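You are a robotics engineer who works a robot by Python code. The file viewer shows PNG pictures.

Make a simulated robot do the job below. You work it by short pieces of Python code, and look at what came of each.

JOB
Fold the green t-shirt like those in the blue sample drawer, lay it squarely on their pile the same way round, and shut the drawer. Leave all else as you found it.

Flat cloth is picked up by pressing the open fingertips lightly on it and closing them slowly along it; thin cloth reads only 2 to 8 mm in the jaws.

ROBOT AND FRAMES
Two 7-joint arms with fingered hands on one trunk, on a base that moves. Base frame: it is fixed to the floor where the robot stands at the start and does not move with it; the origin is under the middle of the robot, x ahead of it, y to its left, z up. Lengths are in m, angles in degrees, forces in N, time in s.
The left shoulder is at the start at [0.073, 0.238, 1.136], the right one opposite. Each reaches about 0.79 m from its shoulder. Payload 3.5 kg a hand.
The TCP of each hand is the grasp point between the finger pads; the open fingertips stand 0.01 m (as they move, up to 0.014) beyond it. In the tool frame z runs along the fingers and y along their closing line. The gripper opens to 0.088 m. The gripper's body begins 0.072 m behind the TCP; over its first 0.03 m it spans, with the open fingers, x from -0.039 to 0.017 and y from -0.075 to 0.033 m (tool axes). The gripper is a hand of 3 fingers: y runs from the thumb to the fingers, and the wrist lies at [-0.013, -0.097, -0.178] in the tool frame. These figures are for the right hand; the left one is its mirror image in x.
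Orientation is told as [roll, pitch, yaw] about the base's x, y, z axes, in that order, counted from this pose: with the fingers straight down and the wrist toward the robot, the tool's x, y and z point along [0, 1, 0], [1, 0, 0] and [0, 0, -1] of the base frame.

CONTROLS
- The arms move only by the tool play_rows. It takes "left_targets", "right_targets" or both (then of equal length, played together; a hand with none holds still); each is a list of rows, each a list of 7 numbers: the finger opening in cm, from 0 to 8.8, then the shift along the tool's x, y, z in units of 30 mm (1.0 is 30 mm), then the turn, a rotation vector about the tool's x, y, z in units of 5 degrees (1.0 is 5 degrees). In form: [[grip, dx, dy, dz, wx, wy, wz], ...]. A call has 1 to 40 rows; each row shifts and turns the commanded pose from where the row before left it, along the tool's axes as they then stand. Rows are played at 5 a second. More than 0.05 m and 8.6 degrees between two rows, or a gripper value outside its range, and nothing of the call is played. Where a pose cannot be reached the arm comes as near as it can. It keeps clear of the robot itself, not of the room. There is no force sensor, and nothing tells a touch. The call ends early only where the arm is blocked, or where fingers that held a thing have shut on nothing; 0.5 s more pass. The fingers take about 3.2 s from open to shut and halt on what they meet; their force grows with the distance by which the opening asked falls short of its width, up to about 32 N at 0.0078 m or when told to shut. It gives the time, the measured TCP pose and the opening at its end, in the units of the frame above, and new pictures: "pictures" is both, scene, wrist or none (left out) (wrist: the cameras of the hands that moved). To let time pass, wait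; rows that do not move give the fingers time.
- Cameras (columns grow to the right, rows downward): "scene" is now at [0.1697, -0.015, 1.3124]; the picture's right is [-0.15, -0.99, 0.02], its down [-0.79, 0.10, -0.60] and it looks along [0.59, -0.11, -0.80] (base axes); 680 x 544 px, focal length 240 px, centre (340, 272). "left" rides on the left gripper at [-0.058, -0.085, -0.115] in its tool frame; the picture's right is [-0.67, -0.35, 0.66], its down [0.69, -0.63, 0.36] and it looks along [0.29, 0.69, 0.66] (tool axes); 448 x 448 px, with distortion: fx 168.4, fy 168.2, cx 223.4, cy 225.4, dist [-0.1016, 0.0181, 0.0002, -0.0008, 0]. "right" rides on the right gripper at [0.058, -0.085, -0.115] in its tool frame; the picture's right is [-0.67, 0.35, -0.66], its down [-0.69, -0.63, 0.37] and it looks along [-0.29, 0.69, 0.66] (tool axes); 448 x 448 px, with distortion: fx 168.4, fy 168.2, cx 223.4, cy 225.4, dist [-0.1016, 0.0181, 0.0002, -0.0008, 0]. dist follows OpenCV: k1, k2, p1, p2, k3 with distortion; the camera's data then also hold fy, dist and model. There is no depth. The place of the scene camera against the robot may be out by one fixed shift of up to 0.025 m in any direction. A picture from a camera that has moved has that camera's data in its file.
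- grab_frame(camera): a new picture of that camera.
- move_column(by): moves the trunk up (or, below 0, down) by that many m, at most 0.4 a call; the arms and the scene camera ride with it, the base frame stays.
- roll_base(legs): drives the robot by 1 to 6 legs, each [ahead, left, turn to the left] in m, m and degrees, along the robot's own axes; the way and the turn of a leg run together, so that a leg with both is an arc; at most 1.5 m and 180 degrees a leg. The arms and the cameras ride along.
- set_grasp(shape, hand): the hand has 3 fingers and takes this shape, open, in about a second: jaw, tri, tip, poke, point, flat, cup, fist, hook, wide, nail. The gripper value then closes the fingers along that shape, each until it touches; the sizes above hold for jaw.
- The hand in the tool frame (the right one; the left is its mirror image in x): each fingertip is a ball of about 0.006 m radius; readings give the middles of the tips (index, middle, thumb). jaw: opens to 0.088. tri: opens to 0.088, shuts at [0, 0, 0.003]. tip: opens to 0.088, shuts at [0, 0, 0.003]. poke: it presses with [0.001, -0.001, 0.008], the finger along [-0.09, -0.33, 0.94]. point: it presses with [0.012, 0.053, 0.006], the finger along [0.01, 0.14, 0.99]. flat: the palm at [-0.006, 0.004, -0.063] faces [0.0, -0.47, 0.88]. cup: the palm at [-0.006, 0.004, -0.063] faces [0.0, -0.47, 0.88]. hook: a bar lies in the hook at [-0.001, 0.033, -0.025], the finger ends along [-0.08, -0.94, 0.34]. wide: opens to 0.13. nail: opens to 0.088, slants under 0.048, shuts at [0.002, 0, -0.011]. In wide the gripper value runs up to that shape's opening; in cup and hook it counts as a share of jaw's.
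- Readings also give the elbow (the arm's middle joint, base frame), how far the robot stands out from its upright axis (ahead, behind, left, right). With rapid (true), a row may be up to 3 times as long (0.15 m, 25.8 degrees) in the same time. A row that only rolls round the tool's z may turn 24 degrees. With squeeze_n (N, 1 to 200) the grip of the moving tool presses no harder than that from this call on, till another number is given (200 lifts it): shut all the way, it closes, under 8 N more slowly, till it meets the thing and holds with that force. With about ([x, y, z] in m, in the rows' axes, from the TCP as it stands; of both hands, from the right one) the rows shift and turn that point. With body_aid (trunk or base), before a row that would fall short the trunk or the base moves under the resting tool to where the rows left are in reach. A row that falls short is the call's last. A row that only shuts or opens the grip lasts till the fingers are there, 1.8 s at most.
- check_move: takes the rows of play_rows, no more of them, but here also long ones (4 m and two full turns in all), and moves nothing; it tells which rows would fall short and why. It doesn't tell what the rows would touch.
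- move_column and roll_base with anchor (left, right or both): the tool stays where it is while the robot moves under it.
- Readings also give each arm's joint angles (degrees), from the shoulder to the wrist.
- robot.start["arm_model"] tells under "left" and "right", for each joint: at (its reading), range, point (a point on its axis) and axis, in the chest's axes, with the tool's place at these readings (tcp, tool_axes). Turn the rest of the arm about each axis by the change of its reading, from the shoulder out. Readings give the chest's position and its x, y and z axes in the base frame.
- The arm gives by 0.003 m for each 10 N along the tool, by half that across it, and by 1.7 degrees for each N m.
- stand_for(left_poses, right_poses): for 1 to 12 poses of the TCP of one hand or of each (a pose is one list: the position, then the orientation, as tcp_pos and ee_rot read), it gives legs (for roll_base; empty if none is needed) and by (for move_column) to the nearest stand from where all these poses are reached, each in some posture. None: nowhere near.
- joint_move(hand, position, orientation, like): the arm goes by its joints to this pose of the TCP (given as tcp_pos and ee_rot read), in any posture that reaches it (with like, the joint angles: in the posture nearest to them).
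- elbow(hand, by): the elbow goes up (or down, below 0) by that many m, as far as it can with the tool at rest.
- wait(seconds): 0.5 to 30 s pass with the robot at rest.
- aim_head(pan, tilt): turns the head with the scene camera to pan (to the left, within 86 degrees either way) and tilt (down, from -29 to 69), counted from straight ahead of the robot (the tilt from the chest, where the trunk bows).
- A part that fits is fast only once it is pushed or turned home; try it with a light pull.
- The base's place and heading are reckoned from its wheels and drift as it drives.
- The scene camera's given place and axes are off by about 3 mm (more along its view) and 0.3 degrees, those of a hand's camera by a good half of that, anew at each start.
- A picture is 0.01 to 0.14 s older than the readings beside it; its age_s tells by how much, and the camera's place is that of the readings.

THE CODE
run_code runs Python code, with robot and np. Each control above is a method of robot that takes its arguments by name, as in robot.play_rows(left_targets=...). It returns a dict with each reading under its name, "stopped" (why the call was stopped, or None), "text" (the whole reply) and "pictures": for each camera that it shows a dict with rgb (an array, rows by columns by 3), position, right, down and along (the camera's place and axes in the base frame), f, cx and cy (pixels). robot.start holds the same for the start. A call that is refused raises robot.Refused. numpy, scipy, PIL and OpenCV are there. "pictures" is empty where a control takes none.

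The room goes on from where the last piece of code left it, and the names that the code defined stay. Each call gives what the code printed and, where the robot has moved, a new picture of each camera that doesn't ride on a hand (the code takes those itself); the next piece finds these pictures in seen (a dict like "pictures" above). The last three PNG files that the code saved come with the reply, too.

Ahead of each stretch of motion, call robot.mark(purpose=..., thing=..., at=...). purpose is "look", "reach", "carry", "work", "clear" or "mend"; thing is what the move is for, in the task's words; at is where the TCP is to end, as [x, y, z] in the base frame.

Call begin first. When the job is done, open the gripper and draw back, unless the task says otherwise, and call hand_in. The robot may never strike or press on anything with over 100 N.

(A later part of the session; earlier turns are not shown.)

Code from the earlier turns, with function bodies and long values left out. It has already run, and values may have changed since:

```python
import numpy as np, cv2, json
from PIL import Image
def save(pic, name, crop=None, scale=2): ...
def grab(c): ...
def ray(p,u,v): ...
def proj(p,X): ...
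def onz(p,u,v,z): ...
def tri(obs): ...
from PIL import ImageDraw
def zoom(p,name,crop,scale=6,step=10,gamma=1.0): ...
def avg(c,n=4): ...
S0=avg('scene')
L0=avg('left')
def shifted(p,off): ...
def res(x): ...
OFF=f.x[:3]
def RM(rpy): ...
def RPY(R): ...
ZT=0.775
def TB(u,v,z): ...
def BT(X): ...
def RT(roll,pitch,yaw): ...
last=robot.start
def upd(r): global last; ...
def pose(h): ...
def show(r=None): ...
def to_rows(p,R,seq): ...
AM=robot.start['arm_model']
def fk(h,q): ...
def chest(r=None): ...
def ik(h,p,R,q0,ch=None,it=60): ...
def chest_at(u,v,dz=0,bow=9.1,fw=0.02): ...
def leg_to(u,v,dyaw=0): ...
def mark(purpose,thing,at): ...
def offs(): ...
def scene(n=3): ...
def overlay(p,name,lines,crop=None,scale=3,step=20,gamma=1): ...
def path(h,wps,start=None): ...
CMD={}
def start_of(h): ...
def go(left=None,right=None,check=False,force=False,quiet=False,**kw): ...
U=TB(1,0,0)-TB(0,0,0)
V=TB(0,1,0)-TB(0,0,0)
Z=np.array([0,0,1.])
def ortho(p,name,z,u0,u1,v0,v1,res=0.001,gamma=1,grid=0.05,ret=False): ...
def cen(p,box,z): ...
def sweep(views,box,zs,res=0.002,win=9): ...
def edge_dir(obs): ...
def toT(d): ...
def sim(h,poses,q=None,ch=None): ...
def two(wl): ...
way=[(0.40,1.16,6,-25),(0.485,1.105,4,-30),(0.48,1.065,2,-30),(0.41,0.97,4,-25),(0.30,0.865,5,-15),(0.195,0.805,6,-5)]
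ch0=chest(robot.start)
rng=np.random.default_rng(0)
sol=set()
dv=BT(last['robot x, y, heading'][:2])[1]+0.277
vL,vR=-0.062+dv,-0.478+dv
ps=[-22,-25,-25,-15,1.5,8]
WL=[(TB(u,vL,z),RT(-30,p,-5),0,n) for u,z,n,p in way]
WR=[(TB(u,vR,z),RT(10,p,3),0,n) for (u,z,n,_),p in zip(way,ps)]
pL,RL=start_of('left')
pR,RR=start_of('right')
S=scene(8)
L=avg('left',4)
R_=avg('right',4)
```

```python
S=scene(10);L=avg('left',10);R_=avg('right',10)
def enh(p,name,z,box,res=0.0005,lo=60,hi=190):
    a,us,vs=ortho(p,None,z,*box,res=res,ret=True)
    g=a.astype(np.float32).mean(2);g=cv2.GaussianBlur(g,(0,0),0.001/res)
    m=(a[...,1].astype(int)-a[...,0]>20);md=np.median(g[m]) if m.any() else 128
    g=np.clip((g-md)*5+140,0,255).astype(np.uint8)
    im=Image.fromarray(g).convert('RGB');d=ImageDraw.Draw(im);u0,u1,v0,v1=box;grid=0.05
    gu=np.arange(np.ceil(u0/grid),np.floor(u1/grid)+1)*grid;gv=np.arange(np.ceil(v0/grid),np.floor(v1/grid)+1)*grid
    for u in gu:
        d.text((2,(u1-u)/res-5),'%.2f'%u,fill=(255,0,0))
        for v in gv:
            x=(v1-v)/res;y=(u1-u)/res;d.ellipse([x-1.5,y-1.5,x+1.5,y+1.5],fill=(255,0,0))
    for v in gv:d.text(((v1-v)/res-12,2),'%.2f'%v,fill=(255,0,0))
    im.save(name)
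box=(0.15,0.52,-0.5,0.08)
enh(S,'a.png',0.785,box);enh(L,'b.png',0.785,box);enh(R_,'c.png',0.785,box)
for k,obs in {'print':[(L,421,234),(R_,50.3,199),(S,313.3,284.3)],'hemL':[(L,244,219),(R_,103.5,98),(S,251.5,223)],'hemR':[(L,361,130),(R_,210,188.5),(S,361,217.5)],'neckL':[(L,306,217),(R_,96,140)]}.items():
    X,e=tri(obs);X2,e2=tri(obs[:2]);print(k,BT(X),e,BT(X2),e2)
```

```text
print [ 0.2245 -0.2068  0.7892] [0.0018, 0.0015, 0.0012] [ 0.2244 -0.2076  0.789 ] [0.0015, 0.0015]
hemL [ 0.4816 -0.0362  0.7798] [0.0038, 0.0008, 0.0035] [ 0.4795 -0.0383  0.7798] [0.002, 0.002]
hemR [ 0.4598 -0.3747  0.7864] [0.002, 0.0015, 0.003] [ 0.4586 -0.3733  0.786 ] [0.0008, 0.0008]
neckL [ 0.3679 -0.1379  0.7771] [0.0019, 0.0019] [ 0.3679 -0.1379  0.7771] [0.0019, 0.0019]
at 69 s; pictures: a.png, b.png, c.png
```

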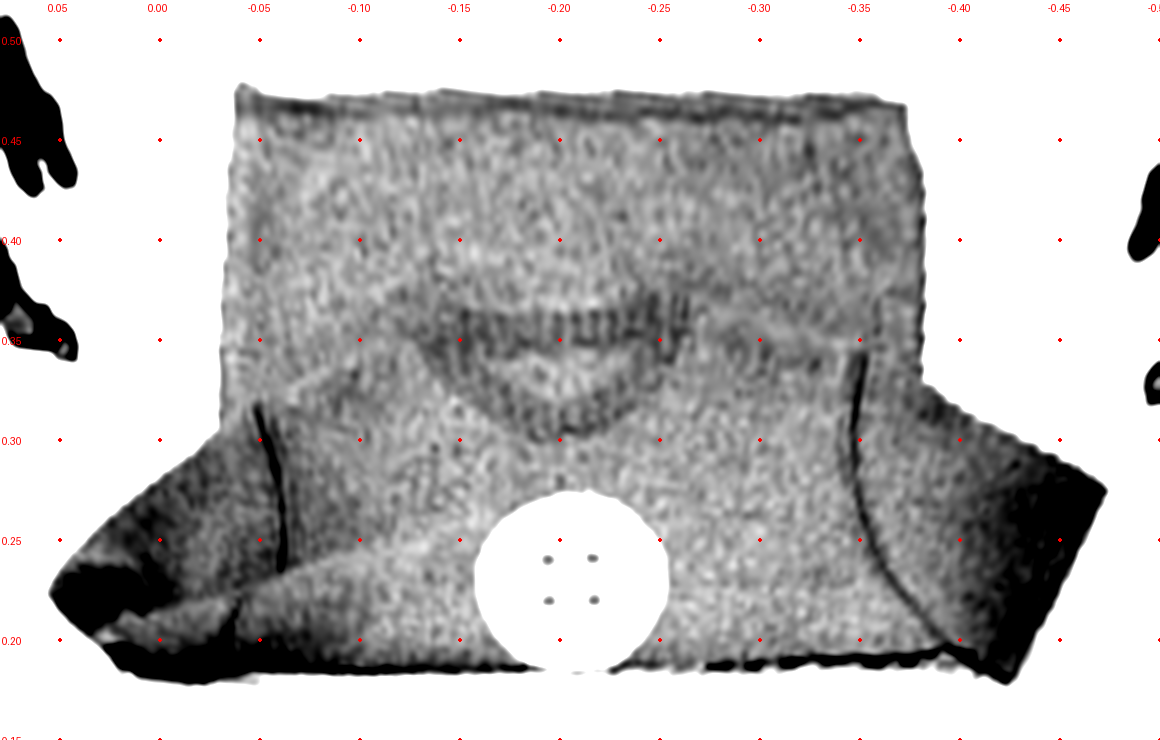

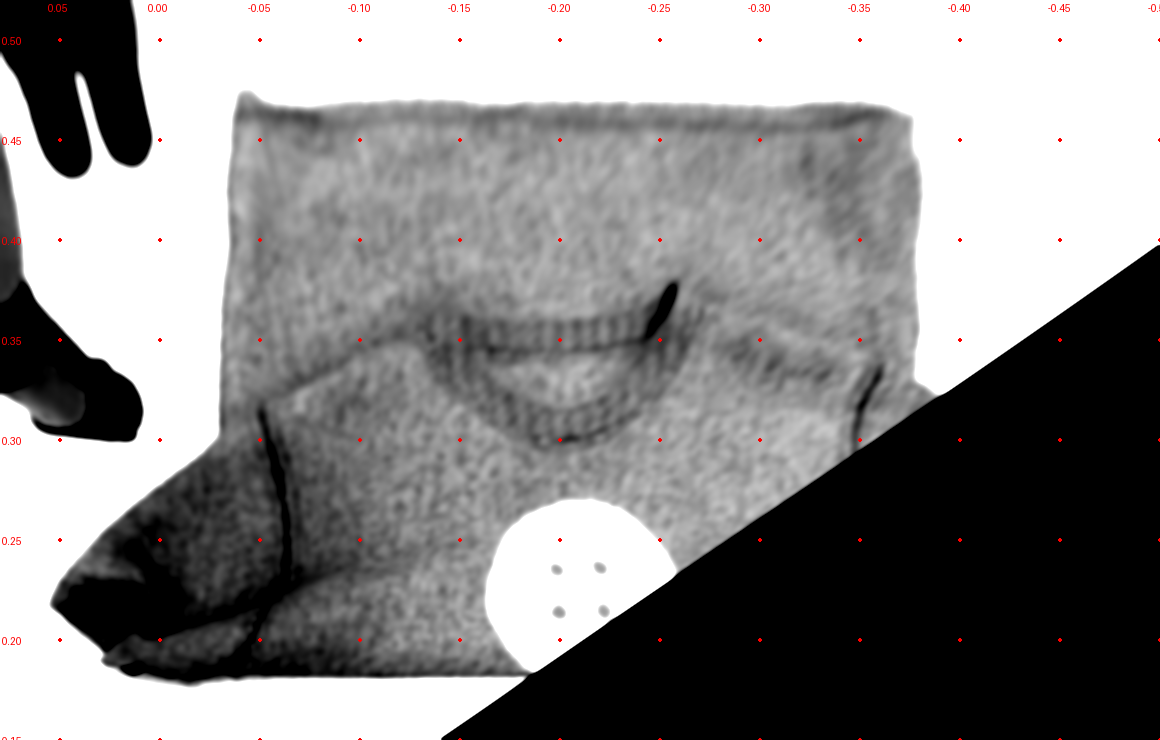

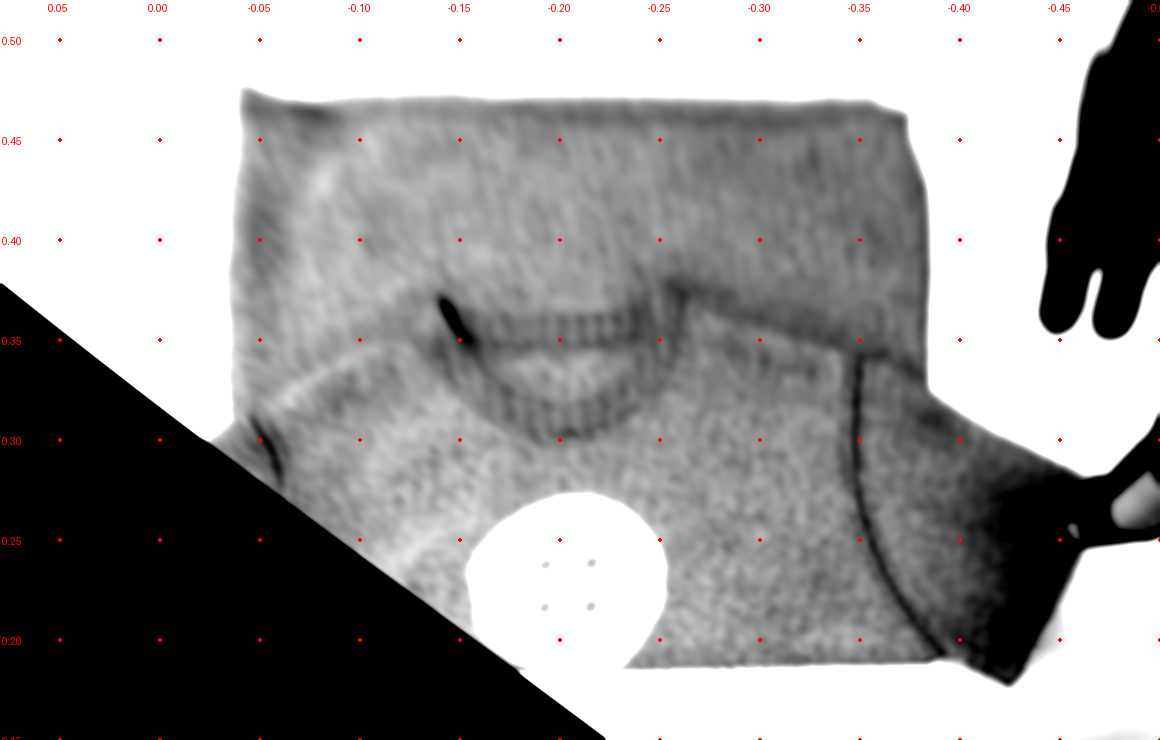

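```python
def chk(h,wps,start=None):
    p,R=start or start_of(h)
    seq=[(w[0],w[1],w[2]) for w in wps]
    c=robot.check_move(**{h+'_targets':to_rows(p,R,seq)});return c['text'].split('\n')[0]
for ro,pe in ((0,0),(-15,0),(-15,-10),(-25,-15),(0,10)):
    W=[(TB(0.335,-0.10,0.84),RT(0,0,0),4),(TB(0.335,-0.10,0.79),RT(0,0,0),4),(TB(0.19,-0.10,0.90),RT(ro/2,pe/2,0),0),(TB(0.08,-0.10,0.85),RT(ro,pe,0),0),(TB(0.025,-0.10,0.795),RT(ro,pe,0),0),(TB(0.0,-0.10,0.80),RT(ro,pe,0),0)]
    print(ro,pe,chk('left',W));sim('left',[(w[0],w[1]) for w in W][-2:])
for yaw,ro,pe in ((-90,0,0),(-60,0,0),(-45,15,-10),(-45,0,-20),(-30,0,-20),(0,0,-20)):
    W=[(TB(0.40,-0.05,0.86),RT(ro/2,pe/2,yaw/2),4),(TB(0.455,-0.05,0.786),RT(ro,pe,yaw),4),(TB(0.455,-0.12,0.85),RT(ro,pe,yaw),0),(TB(0.455,-0.18,0.795),RT(ro,pe,yaw),0)]
    print(yaw,ro,pe,chk('left',W))
```

```text
0 0 left hand would fall short: row 6 (row 6: joint 4 at its end (1 is at the shoulder); short by 0.022 m and 0.0 degrees; the last pose is in reach with the trunk moved by 0.05 m; with body_aid the robot looks for a place from which the rows are in reach)
left [ 0.025 -0.1    0.795] [  39   45  -70  142   52 -131  134] err 0.015 elbow [-0.06  0.2   0.93]
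left [ 0.  -0.1  0.8] [  33   43  -69  142   52 -139  136] err 0.041 elbow [-0.09  0.19  0.91]
-15 0 left hand would fall short: row 5, 6 (row 5: the arm would meet the robot's body; short by 0.053 m and 0.0 degrees; the last pose is in reach with the trunk moved by 0.05 m; with body_aid the robot looks for a place from which the rows are in reach)
left [ 0.025 -0.1    0.795] [ 29  55 -63 142  34 -99 121] err 0.035 elbow [-0.11  0.24  0.94]
left [ 0.  -0.1  0.8] [  20   52  -59  142   32 -103  117] err 0.067 elbow [-0.15  0.24  0.92]
-15 -10 left hand would fall short: row 4, 5, 6 (row 4: joint 4 at its end (1 is at the shoulder); short by 0.025 m and 2.0 degrees; the last pose is in reach with the trunk moved by 0.05 m; with body_aid the robot looks for a place from which the rows are in reach)
left [ 0.025 -0.1    0.795] [ 23  54 -66 142  15 -96 119] err 0.037 elbow [-0.14  0.24  0.93]
left [ 0.  -0.1  0.8] [ 15  52 -64 142  11 -97 115] err 0.066 elbow [-0.17  0.24  0.92]
-25 -15 left hand would fall short: row 4, 5, 6 (row 4: joint 4 at its end (1 is at the shoulder); short by 0.018 m and 2.0 degrees; the last pose is in reach with the trunk moved by 0.05 m; with body_aid the robot looks for a place from which the rows are in reach)
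left [ 0.025 -0.1    0.795] [ 13  58 -60 142  -4 -71 116] err 0.021 elbow [-0.19  0.26  0.94]
left [ 0.  -0.1  0.8] [  6  57 -59 142  -7 -72 113] err 0.049 elbow [-0.22  0.26  0.94]
0 10 left hand would fall short: row 6 (row 6: joint 4 at its end (1 is at the shoulder); short by 0.005 m and 0.0 degrees; another posture of the arm reaches the last pose; with body_aid the robot looks for a place from which the rows are in reach)
left [ 0.025 -0.1    0.795] [  49   48  -71  142   68 -125  137] err 0.000 elbow [-0.03  0.2   0.97]
left [ 0.  -0.1  0.8] [  46   46  -71  142   70 -133  143] err 0.026 elbow [-0.04  0.2   0.95]
-90 0 0 left hand would fall short: row 2, 3, 4 (row 2: the arm is stretched; short by 0.067 m and 32.0 degrees; the last pose is in reach with the trunk moved by -0.2 m; with body_aid the robot looks for a place from which the rows are in reach)
-60 0 0 left hand would fall short: row 2, 3, 4 (row 2: the arm is stretched; short by 0.045 m and 15.0 degrees; the last pose is in reach with the trunk moved by -0.2 m; with body_aid the robot looks for a place from which the rows are in reach)
-45 15 -10 every row is in reach
-45 0 -20 left hand would fall short: row 2, 4 (row 2: the arm is stretched; short by 0.01 m and 3.0 degrees; the last pose is in reach with the trunk moved by -0.1 m; with body_aid the robot looks for a place from which the rows are in reach)
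-30 0 -20 every row is in reach
0 0 -20 every row is in reach
at 69 s; pictures: scene
```

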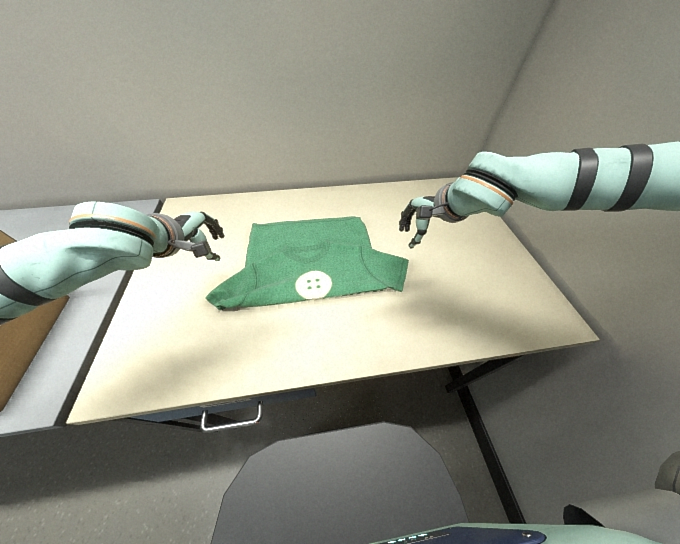

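```python
gL=TB(0.334,-0.098,0.7905);gR=TB(0.349,-0.308,0.7905)
R0T=RT(0,0,0)
q,e,el=ik('right',gR+0.09*Z,R0T,[56,60,-48,110,65,-85,95]);print(q,e,BT(el))
mark('reach','green t-shirt shoulders',gR)
try:
    r=upd(robot.joint_move(hand='right',position=[float(a) for a in gR+0.09*Z],orientation=[float(a) for a in RPY(R0T)],like=[float(a) for a in q]));CMD.pop('right',None);show()
    r=go(left=[(gL+0.06*Z+0.015*V,R0T,3.4,5),(gL+0.012*Z,R0T,3.4,3)],right=[(gR+0.05*Z,R0T,3.4,4),(gR+0.012*Z,R0T,3.4,4)])
    S=scene(4);L=avg('left',6);R_=avg('right',6)
    zoom(L,'b.png',(150,150,350,350),5,step=20);zoom(R_,'c.png',(100,150,300,350),5,step=20)
    print(last['left_fingertips'],last['right_fingertips'])
except robot.Refused as ex: print('refused',ex)
```

```text
[ 73.1592  35.4898 -55.4299  81.4921  65.5957 -89.1005  84.4231] 8.910651322111973e-05 [ 0.068  -0.5406  1.0404]
t 73.0 stopped: None
left T [ 0.2495 -0.0213  0.9286] [ -9.7 -10.1  -0.1] gap 0.04 elbow [-0.03  0.26  1.07] q [57.6, 68.9, -48.4, 122.7, 61.6, -77.3, 95.3]
right T [ 0.3494 -0.3078  0.8803] [ 0.1 -0.1  0. ] gap 0.04 elbow [ 0.07 -0.54  1.03] q [72.1, 35.5, -53.5, 83.1, 65.1, -90.9, 84.8]
base [-0.286 -0.212  0.   ] 0.2 chest [-0.263 -0.215  1.126] bow 9.7 [-0.205, 0.25] [0.69, 0.26, 0.54, 0.4]
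left_targets 8 max step 0.035 2.8
right_targets 8 max step 0.01 0.0
{"left joints allow a turn about the tool's z of": [100.0, -90.0], "right joints allow a turn about the tool's z of": [70.0, -90.0]}
t 75.6 stopped: None
left T [ 0.3334 -0.1001  0.8023] [ 0.1 -0.1 -0.2] gap 0.0346 elbow [0.05 0.13 1.01] q [66.4, 37.8, -60.8, 83.6, 56.8, -79.2, 85.1]
right T [ 0.3489 -0.3093  0.8026] [ 0.1 -0.1  0. ] gap 0.0342 elbow [ 0.05 -0.53  1.  ] q [66.2, 31.9, -56.5, 77.3, 54.8, -80.3, 81.9]
base [-0.286 -0.212  0.   ] 0.2 chest [-0.262 -0.216  1.126] bow 9.8 [-0.205, 0.25] [0.69, 0.26, 0.42, 0.39]
[[-0.0057, 0.0234, 0.0029], [0.0088, 0.0228, 0.0031], [-0.0001, -0.0242, 0.0015]] [[0.0047, 0.0222, 0.0024], [-0.0091, 0.0234, 0.0029], [0.0004, -0.0231, 0.0017]]
at 76 s; pictures: scene, b.png, c.png
```

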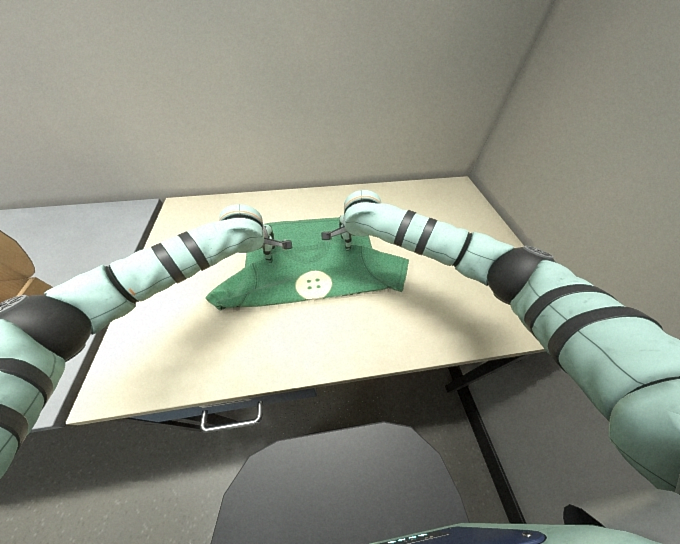

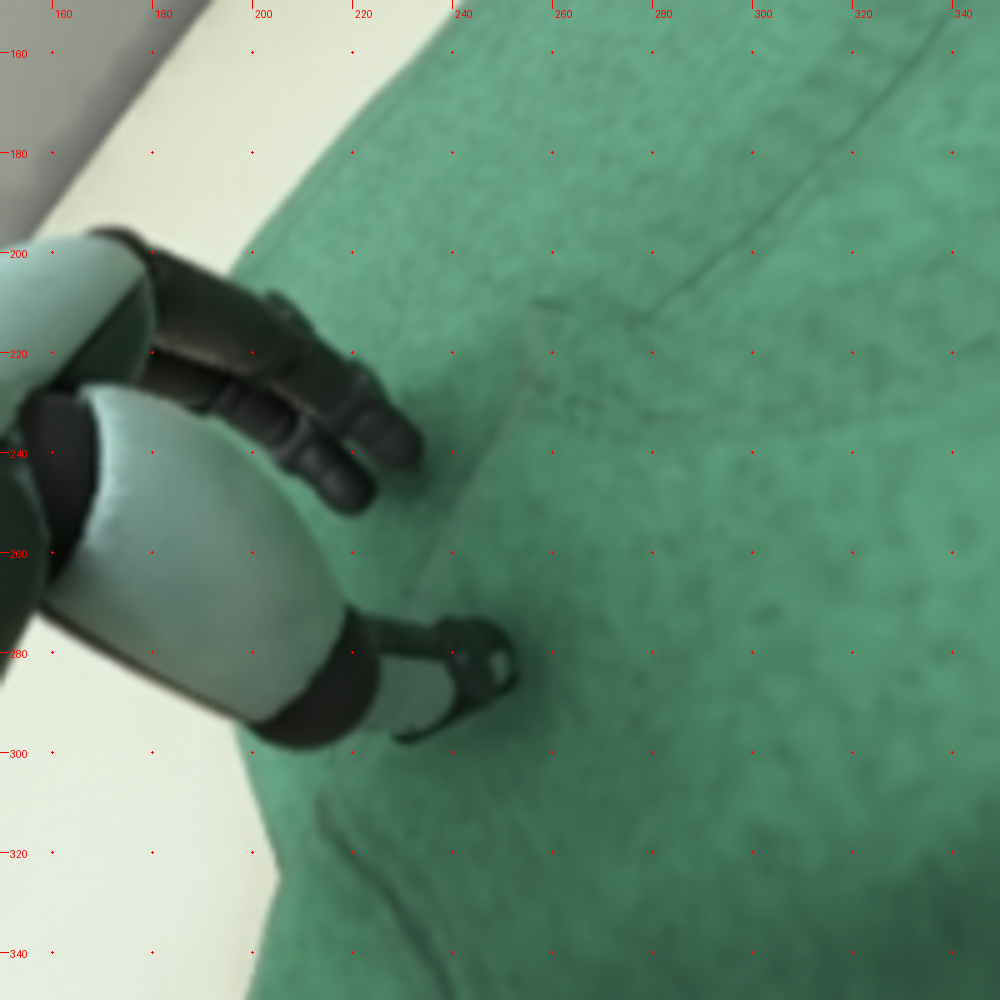

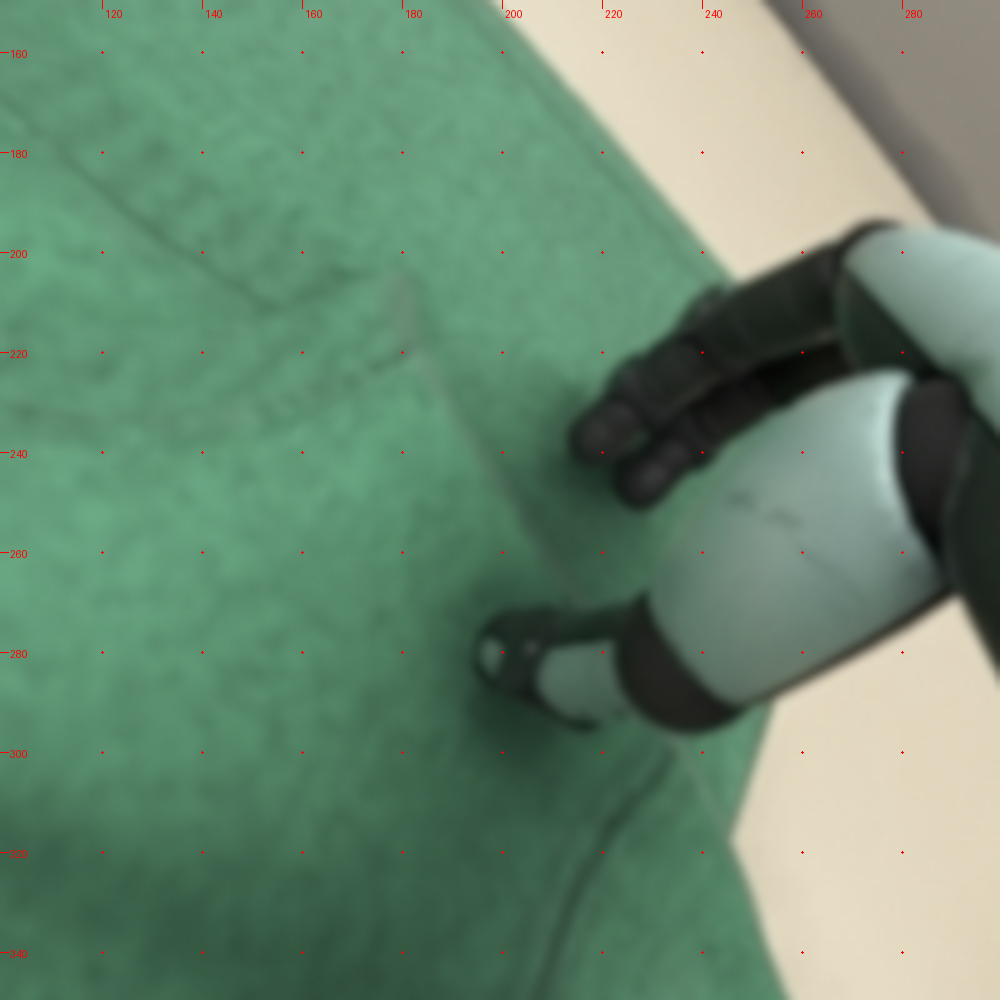

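```python
def hmatch(pa,pb,u,v,half=0.02,zs=np.arange(0.770,0.805,0.001),sh=4,res=0.001):
    best=[]
    for z in zs:
        ims=[]
        for p,m in ((pa,0),(pb,sh*res)):
            a,_,_=ortho(p,None,z,u-half-m,u+half+m,v-half,v+half+1e-6,res=res,ret=True)
            g=a.astype(np.float32).mean(2);g=cv2.GaussianBlur(g,(0,0),1.0)-cv2.GaussianBlur(g,(0,0),4);ims.append(g)
        w=min(ims[0].shape[1],ims[1].shape[1])
        c=cv2.matchTemplate(ims[1][:,:w],ims[0][:,:w],cv2.TM_CCOEFF_NORMED)[:,0];best.append((c.max(),z,int(c.argmax())-sh))
    return np.round(max(best),3)
L=avg('left',10);R_=avg('right',10)
for u,v in ((0.41,-0.2),(0.44,-0.2),(0.40,-0.24),(0.40,-0.16),(0.355,-0.2),(0.31,-0.2),(0.28,-0.2),(0.33,-0.24),(0.33,-0.16)):
    print(u,v,hmatch(L,R_,u,v))
enh(L,'b.png',0.787,(0.27,0.5,-0.3,0.02),res=0.0003);enh(R_,'c.png',0.787,(0.27,0.5,-0.42,-0.1),res=0.0003)
```

```text
0.41 -0.2 [ 0.944  0.782 -2.   ]
0.44 -0.2 [ 0.946  0.794 -3.   ]
0.4 -0.24 [ 0.701  0.783 -2.   ]
0.4 -0.16 [ 0.946  0.781 -2.   ]
0.355 -0.2 [ 0.947  0.784 -2.   ]
0.31 -0.2 [ 0.908  0.786 -2.   ]
0.28 -0.2 [ 0.191  0.776 -1.   ]
0.33 -0.24 [ 0.796  0.787 -2.   ]
0.33 -0.16 [ 0.364  0.787 -2.   ]
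at 76 s; pictures: b.png, c.png
```

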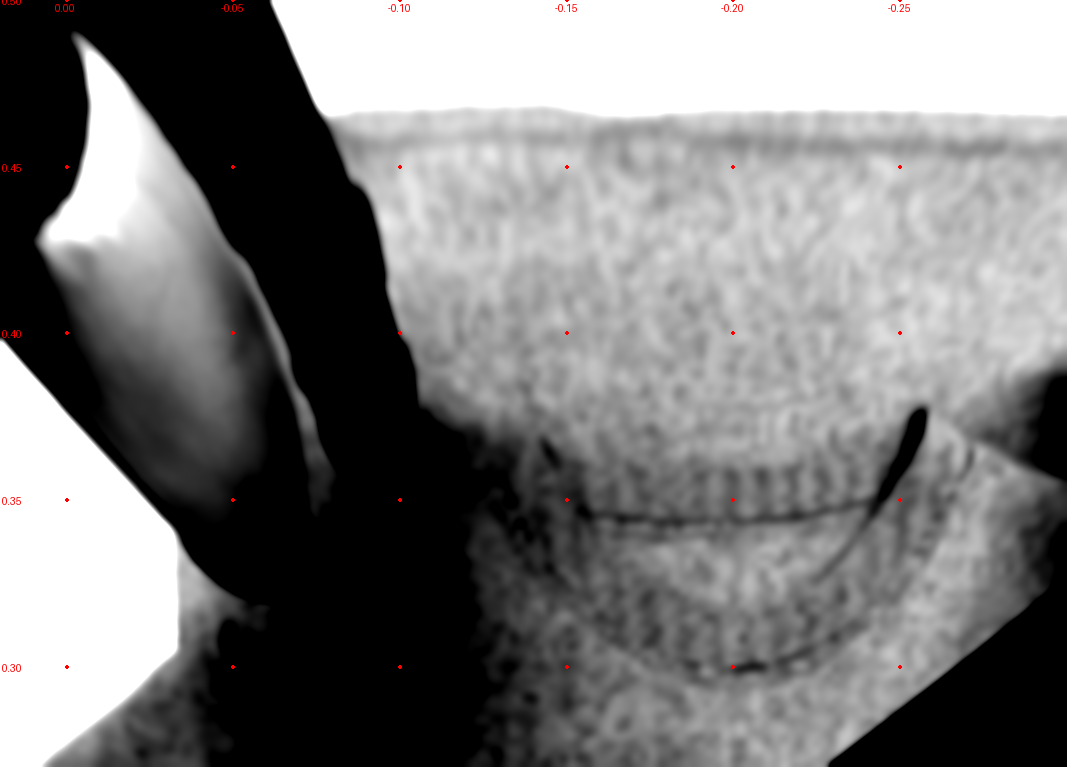

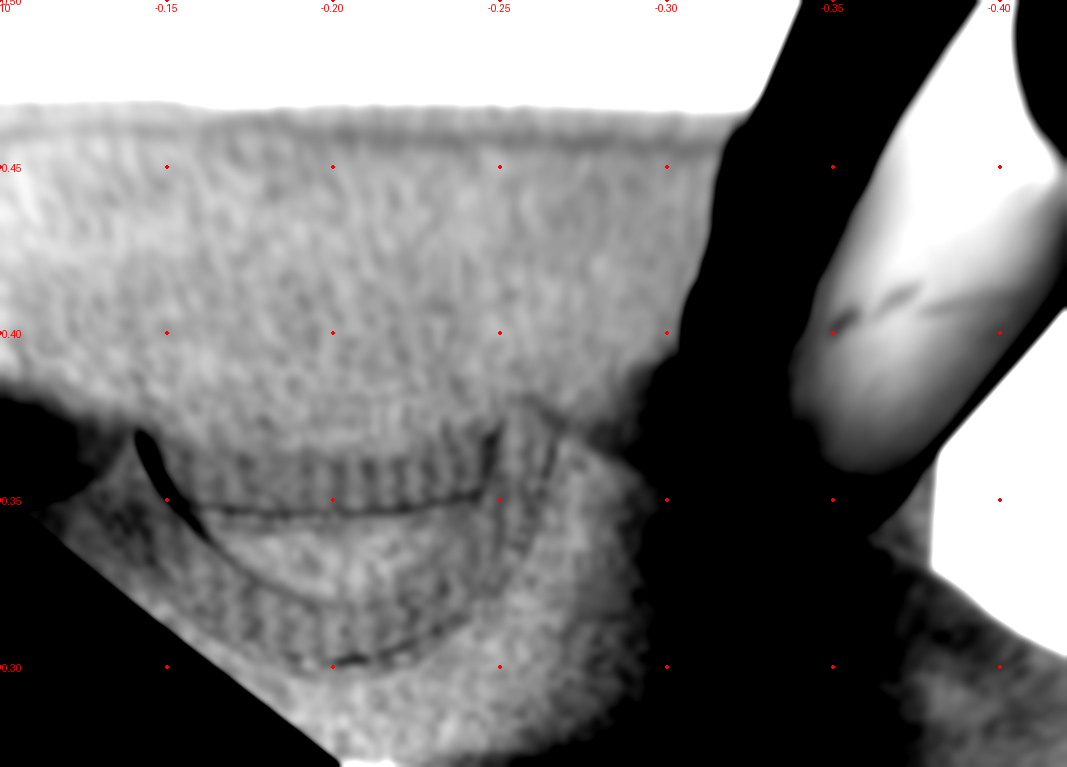

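```python
gL=TB(0.335,-0.098,0.7915);gR=TB(0.350,-0.308,0.7915)
r=go(left=[(gL,R0T,3.4,2),(gL,R0T,0,6),(gL,R0T,0,1)],right=[(gR,R0T,3.4,2),(gR,R0T,0,6),(gR,R0T,0,1)])
print(last['left_fingertips'],last['right_fingertips'])
mark('work','green t-shirt shoulders',TB(0.025,-0.308,0.797))
if max(last['left_finger_gap'],last['right_finger_gap'])>0.008: r=upd(robot.wait(seconds=0.5))
r=go(left=[(gL+0.045*Z-0.025*U,R0T,0,4)],right=[(gR+0.045*Z-0.025*U,R0T,0,4)])
S=scene(4);L=avg('left',3);R_=avg('right',3)
save(L,'b.png');save(R_,'c.png');zoom(S,'a.png',(190,190,430,320),5,step=20)
```

```text
left_targets 9 max step 0.007 0.0
right_targets 9 max step 0.007 0.0
{"left joints allow a turn about the tool's z of": [90.0, -80.0], "right joints allow a turn about the tool's z of": [70.0, -80.0]}
t 78.5 stopped: None
left T [ 0.3343 -0.0999  0.7921] [ 0.1 -0.1 -0.2] gap 0.0032 elbow [0.05 0.13 1.01] q [65.7, 37.1, -61.1, 82.1, 55.5, -77.5, 84.5]
right T [ 0.3491 -0.3088  0.7922] [ 0.1 -0.1  0. ] gap 0.0036 elbow [ 0.05 -0.53  1.  ] q [65.6, 31.1, -56.9, 75.9, 53.5, -78.7, 81.4]
base [-0.286 -0.212  0.   ] 0.2 chest [-0.263 -0.216  1.126] bow 9.7 [-0.205, 0.25] [0.68, 0.26, 0.41, 0.39]
[[-0.0066, 0.0084, 0.0039], [0.0061, 0.0064, 0.0026], [-0.0023, 0.0018, -0.0023]] [[0.0046, 0.0083, 0.0029], [-0.0101, 0.0013, -0.0005], [0.002, -0.0003, -0.0011]]
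left_targets 4 max step 0.013 0.0
right_targets 4 max step 0.013 0.0
{"left joints allow a turn about the tool's z of": [120.0, -70.0], "right joints allow a turn about the tool's z of": [90.0, -110.0]}
t 80.8 stopped: None
left T [ 0.3097 -0.0999  0.8363] [ 0.1 -0.1 -0.2] gap 0.0029 elbow [0.05 0.15 1.03] q [67.4, 42.1, -60.2, 93.5, 61.5, -86.9, 91.1]
right T [ 0.3252 -0.3091  0.8365] [ 0.1 -0.1  0. ] gap 0.0 elbow [ 0.05 -0.55  1.01] q [66.5, 35.9, -55.5, 87.6, 59.6, -89.0, 88.1]
base [-0.286 -0.212  0.   ] 0.2 chest [-0.262 -0.216  1.126] bow 9.7 [-0.205, 0.25] [0.65, 0.26, 0.43, 0.41]
at 87 s; pictures: scene, b.png, c.png, a.png
```

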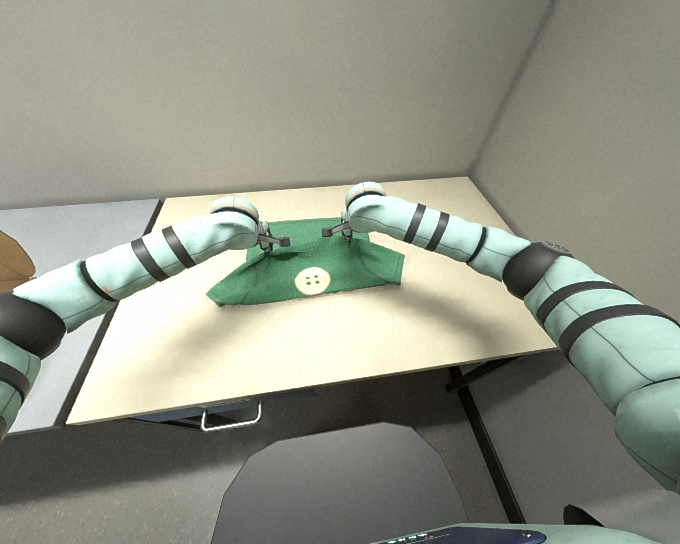

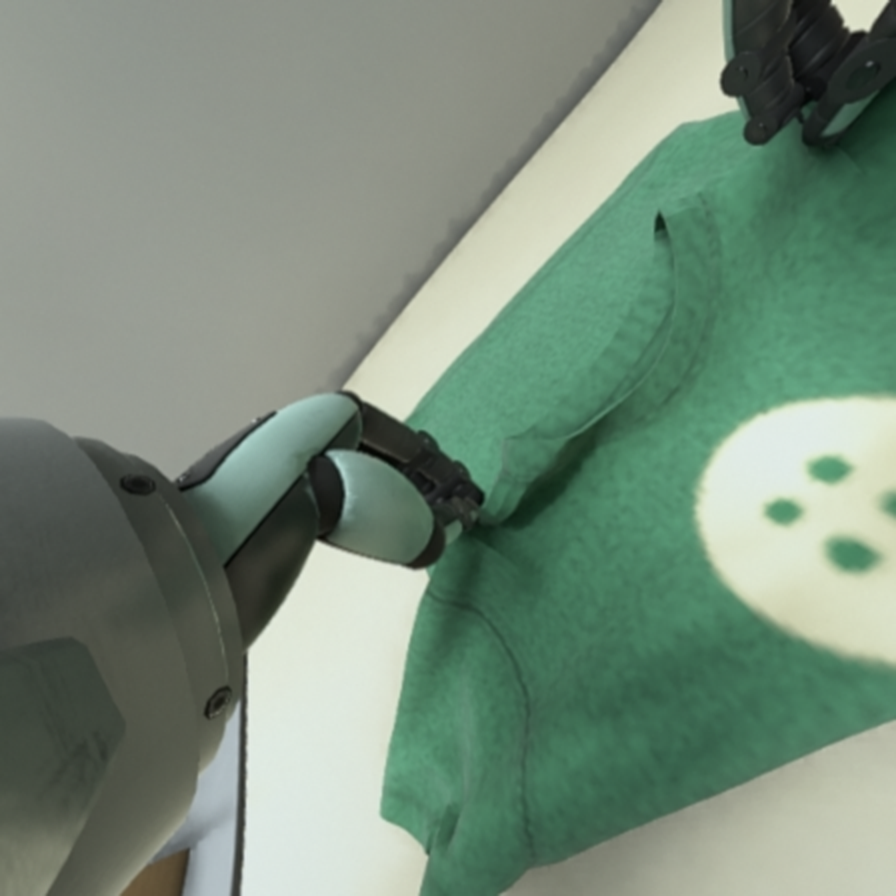

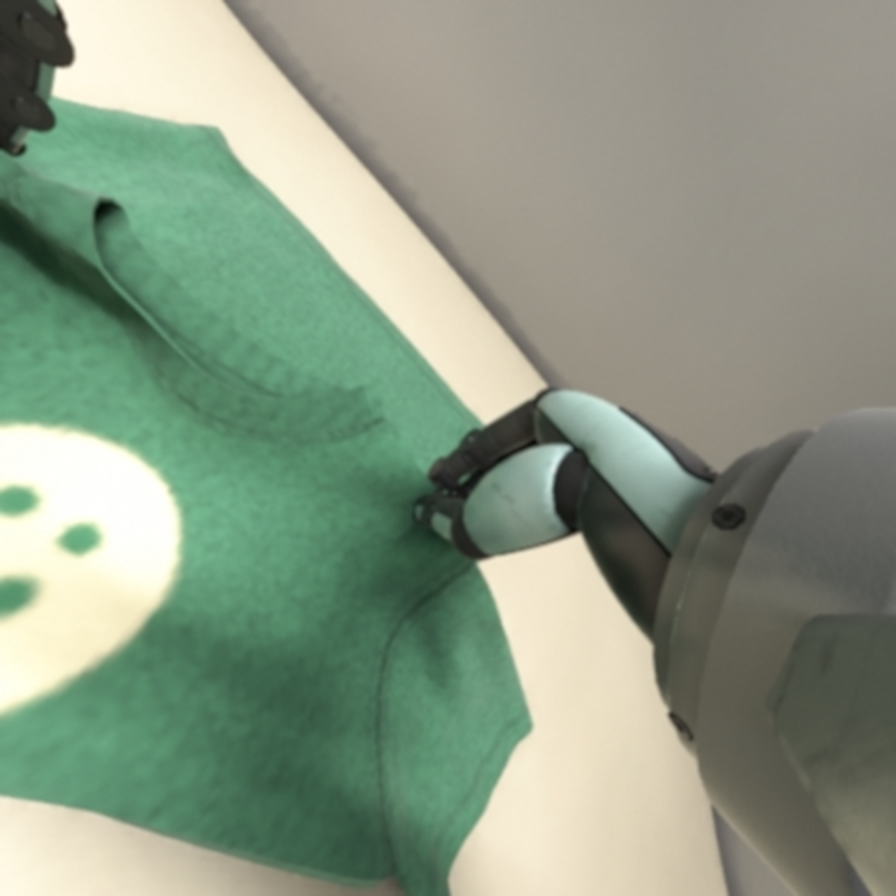

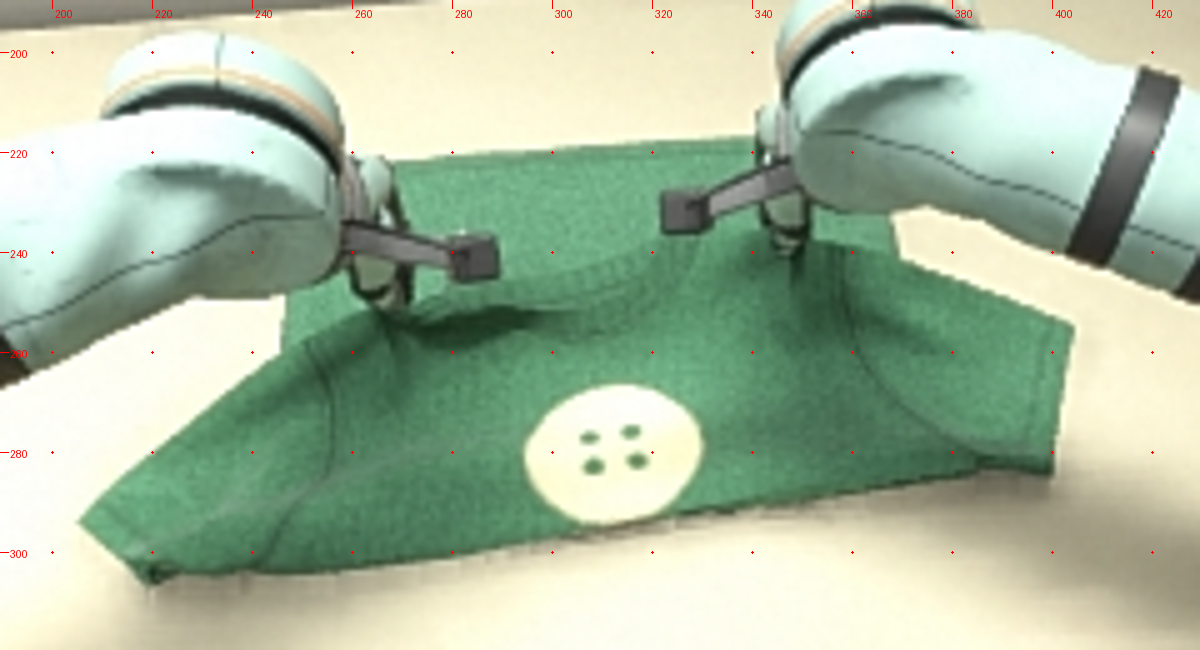

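```python
mark('work','green t-shirt shoulders',TB(0.025,-0.308,0.797))
r=go(left=[(TB(0.26,-0.098,0.885),R0T,0,3),(TB(0.17,-0.098,0.905),RT(0,2,0),0,4)],right=[(TB(0.27,-0.308,0.89),R0T,0,3),(TB(0.17,-0.308,0.912),RT(0,2,0),0,4)])
L=avg('left',2);R_=avg('right',2)
save(L,'b.png');save(R_,'c.png')
```

```text
left_targets 7 max step 0.025 0.5
right_targets 7 max step 0.028 0.5
{"left joints allow a turn about the tool's z of": [160.0, -30.0], "right joints allow a turn about the tool's z of": [30.0, -160.0]}
t 90.5 stopped: None
left T [ 0.169  -0.0997  0.9049] [ 0.3  2.  -0.2] gap 0.0025 elbow [0.03 0.2  1.06] q [69.8, 53.6, -60.3, 128.9, 81.2, -114.0, 121.3]
right T [ 0.1696 -0.3088  0.9127] [0.  2.3 0. ] gap 0.0 elbow [ 0.04 -0.6   1.04] q [68.2, 47.4, -55.9, 127.1, 84.8, -122.6, 124.6]
base [-0.286 -0.212  0.   ] 0.2 chest [-0.263 -0.216  1.127] bow 9.7 [-0.205, 0.25] [0.5, 0.26, 0.48, 0.45]
at 93 s; pictures: scene, b.png, c.png
```

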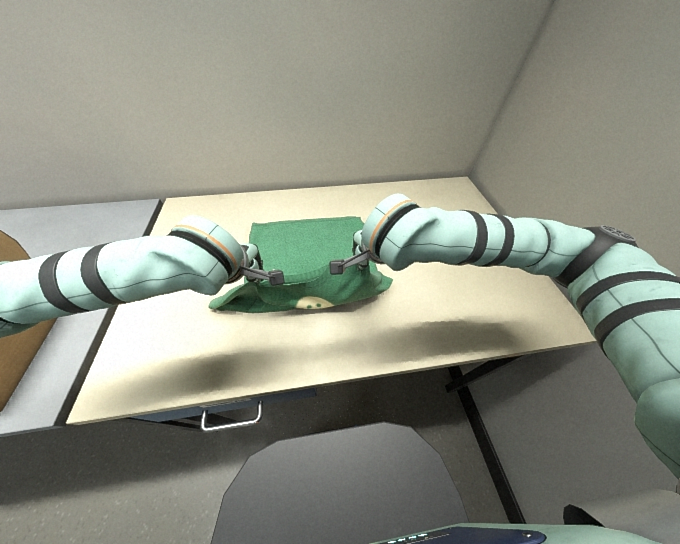

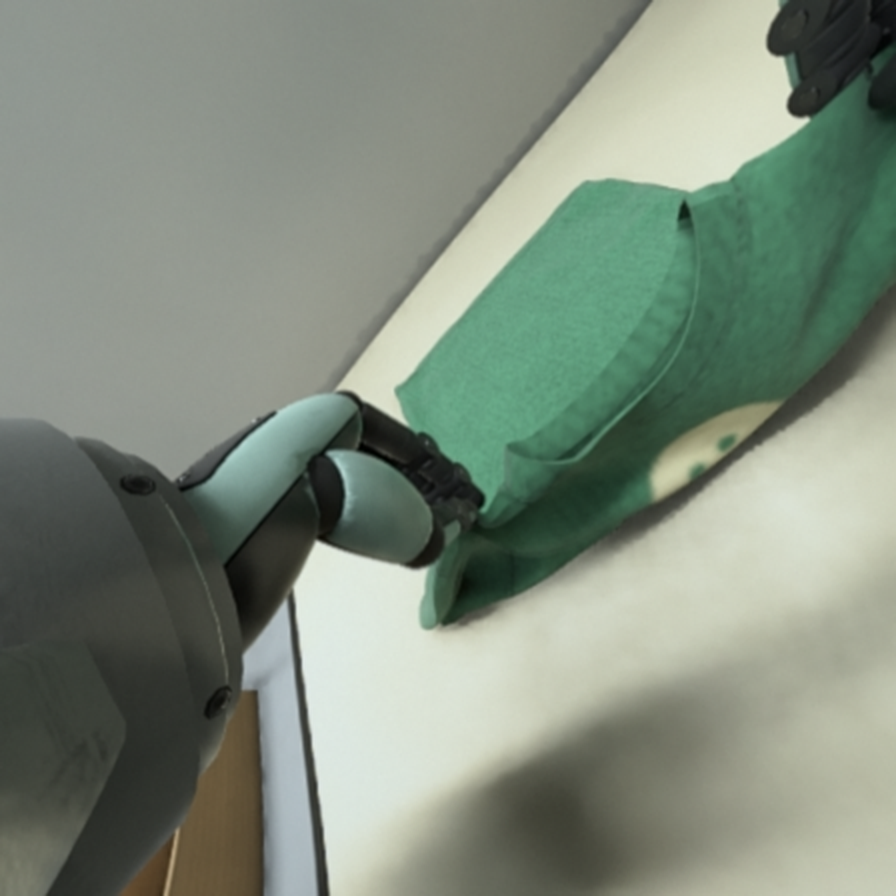

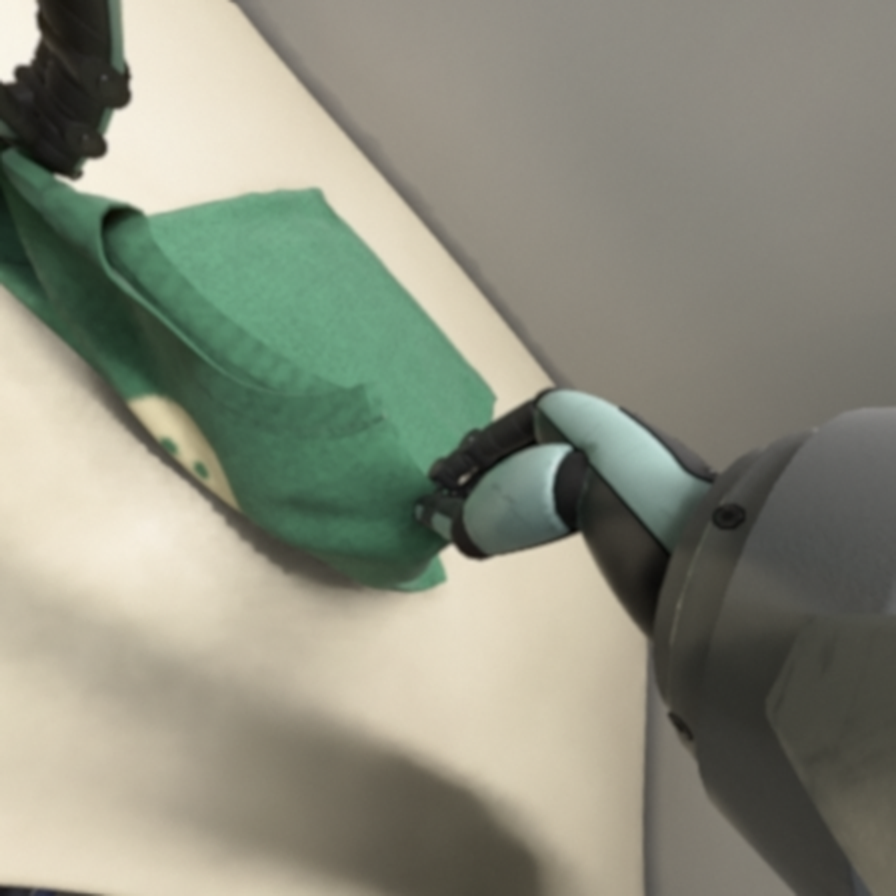

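```python
WL=[(TB(0.085,-0.098,0.865),RT(0,7,0),0,4),(TB(0.035,-0.098,0.815),RT(0,10,0),0,3),(TB(0.022,-0.098,0.797),RT(0,10,0),0,2)]
WR=[(TB(0.082,-0.308,0.87),RT(0,7,0),0,4),(TB(0.030,-0.308,0.817),RT(0,10,0),0,3),(TB(0.016,-0.308,0.797),RT(0,10,0),0,2)]
r=go(left=WL,right=WR)
S=scene(4);L=avg('left',2);R_=avg('right',2)
ortho(S,'a.png',0.782,-0.06,0.56,-0.58,0.14,res=0.0007)
save(L,'b.png');save(R_,'c.png')
```

```text
left_targets 9 max step 0.026 1.3
right_targets 9 max step 0.027 1.3
{"left joints allow a turn about the tool's z of": [330.0, -10.0], "right joints allow a turn about the tool's z of": [10.0, -340.0]}
t 97.5 stopped: None
left T [ 0.0215 -0.0995  0.7966] [ 0.3  9.7 -0.1] gap 0.0011 elbow [-0.    0.2   0.99] q [55.6, 49.4, -78.1, 143.4, 68.4, -123.2, 142.5]
right T [ 0.0146 -0.3083  0.7982] [ 0.1 10.1 -0.2] gap 0.0 elbow [ 0.   -0.6   0.97] q [54.8, 43.3, -77.0, 142.1, 73.2, -131.2, 148.4]
base [-0.286 -0.212  0.   ] 0.2 chest [-0.264 -0.216  1.127] bow 9.6 [-0.205, 0.25] [0.36, 0.26, 0.48, 0.45]
at 98 s; pictures: scene, a.png, b.png, c.png
```

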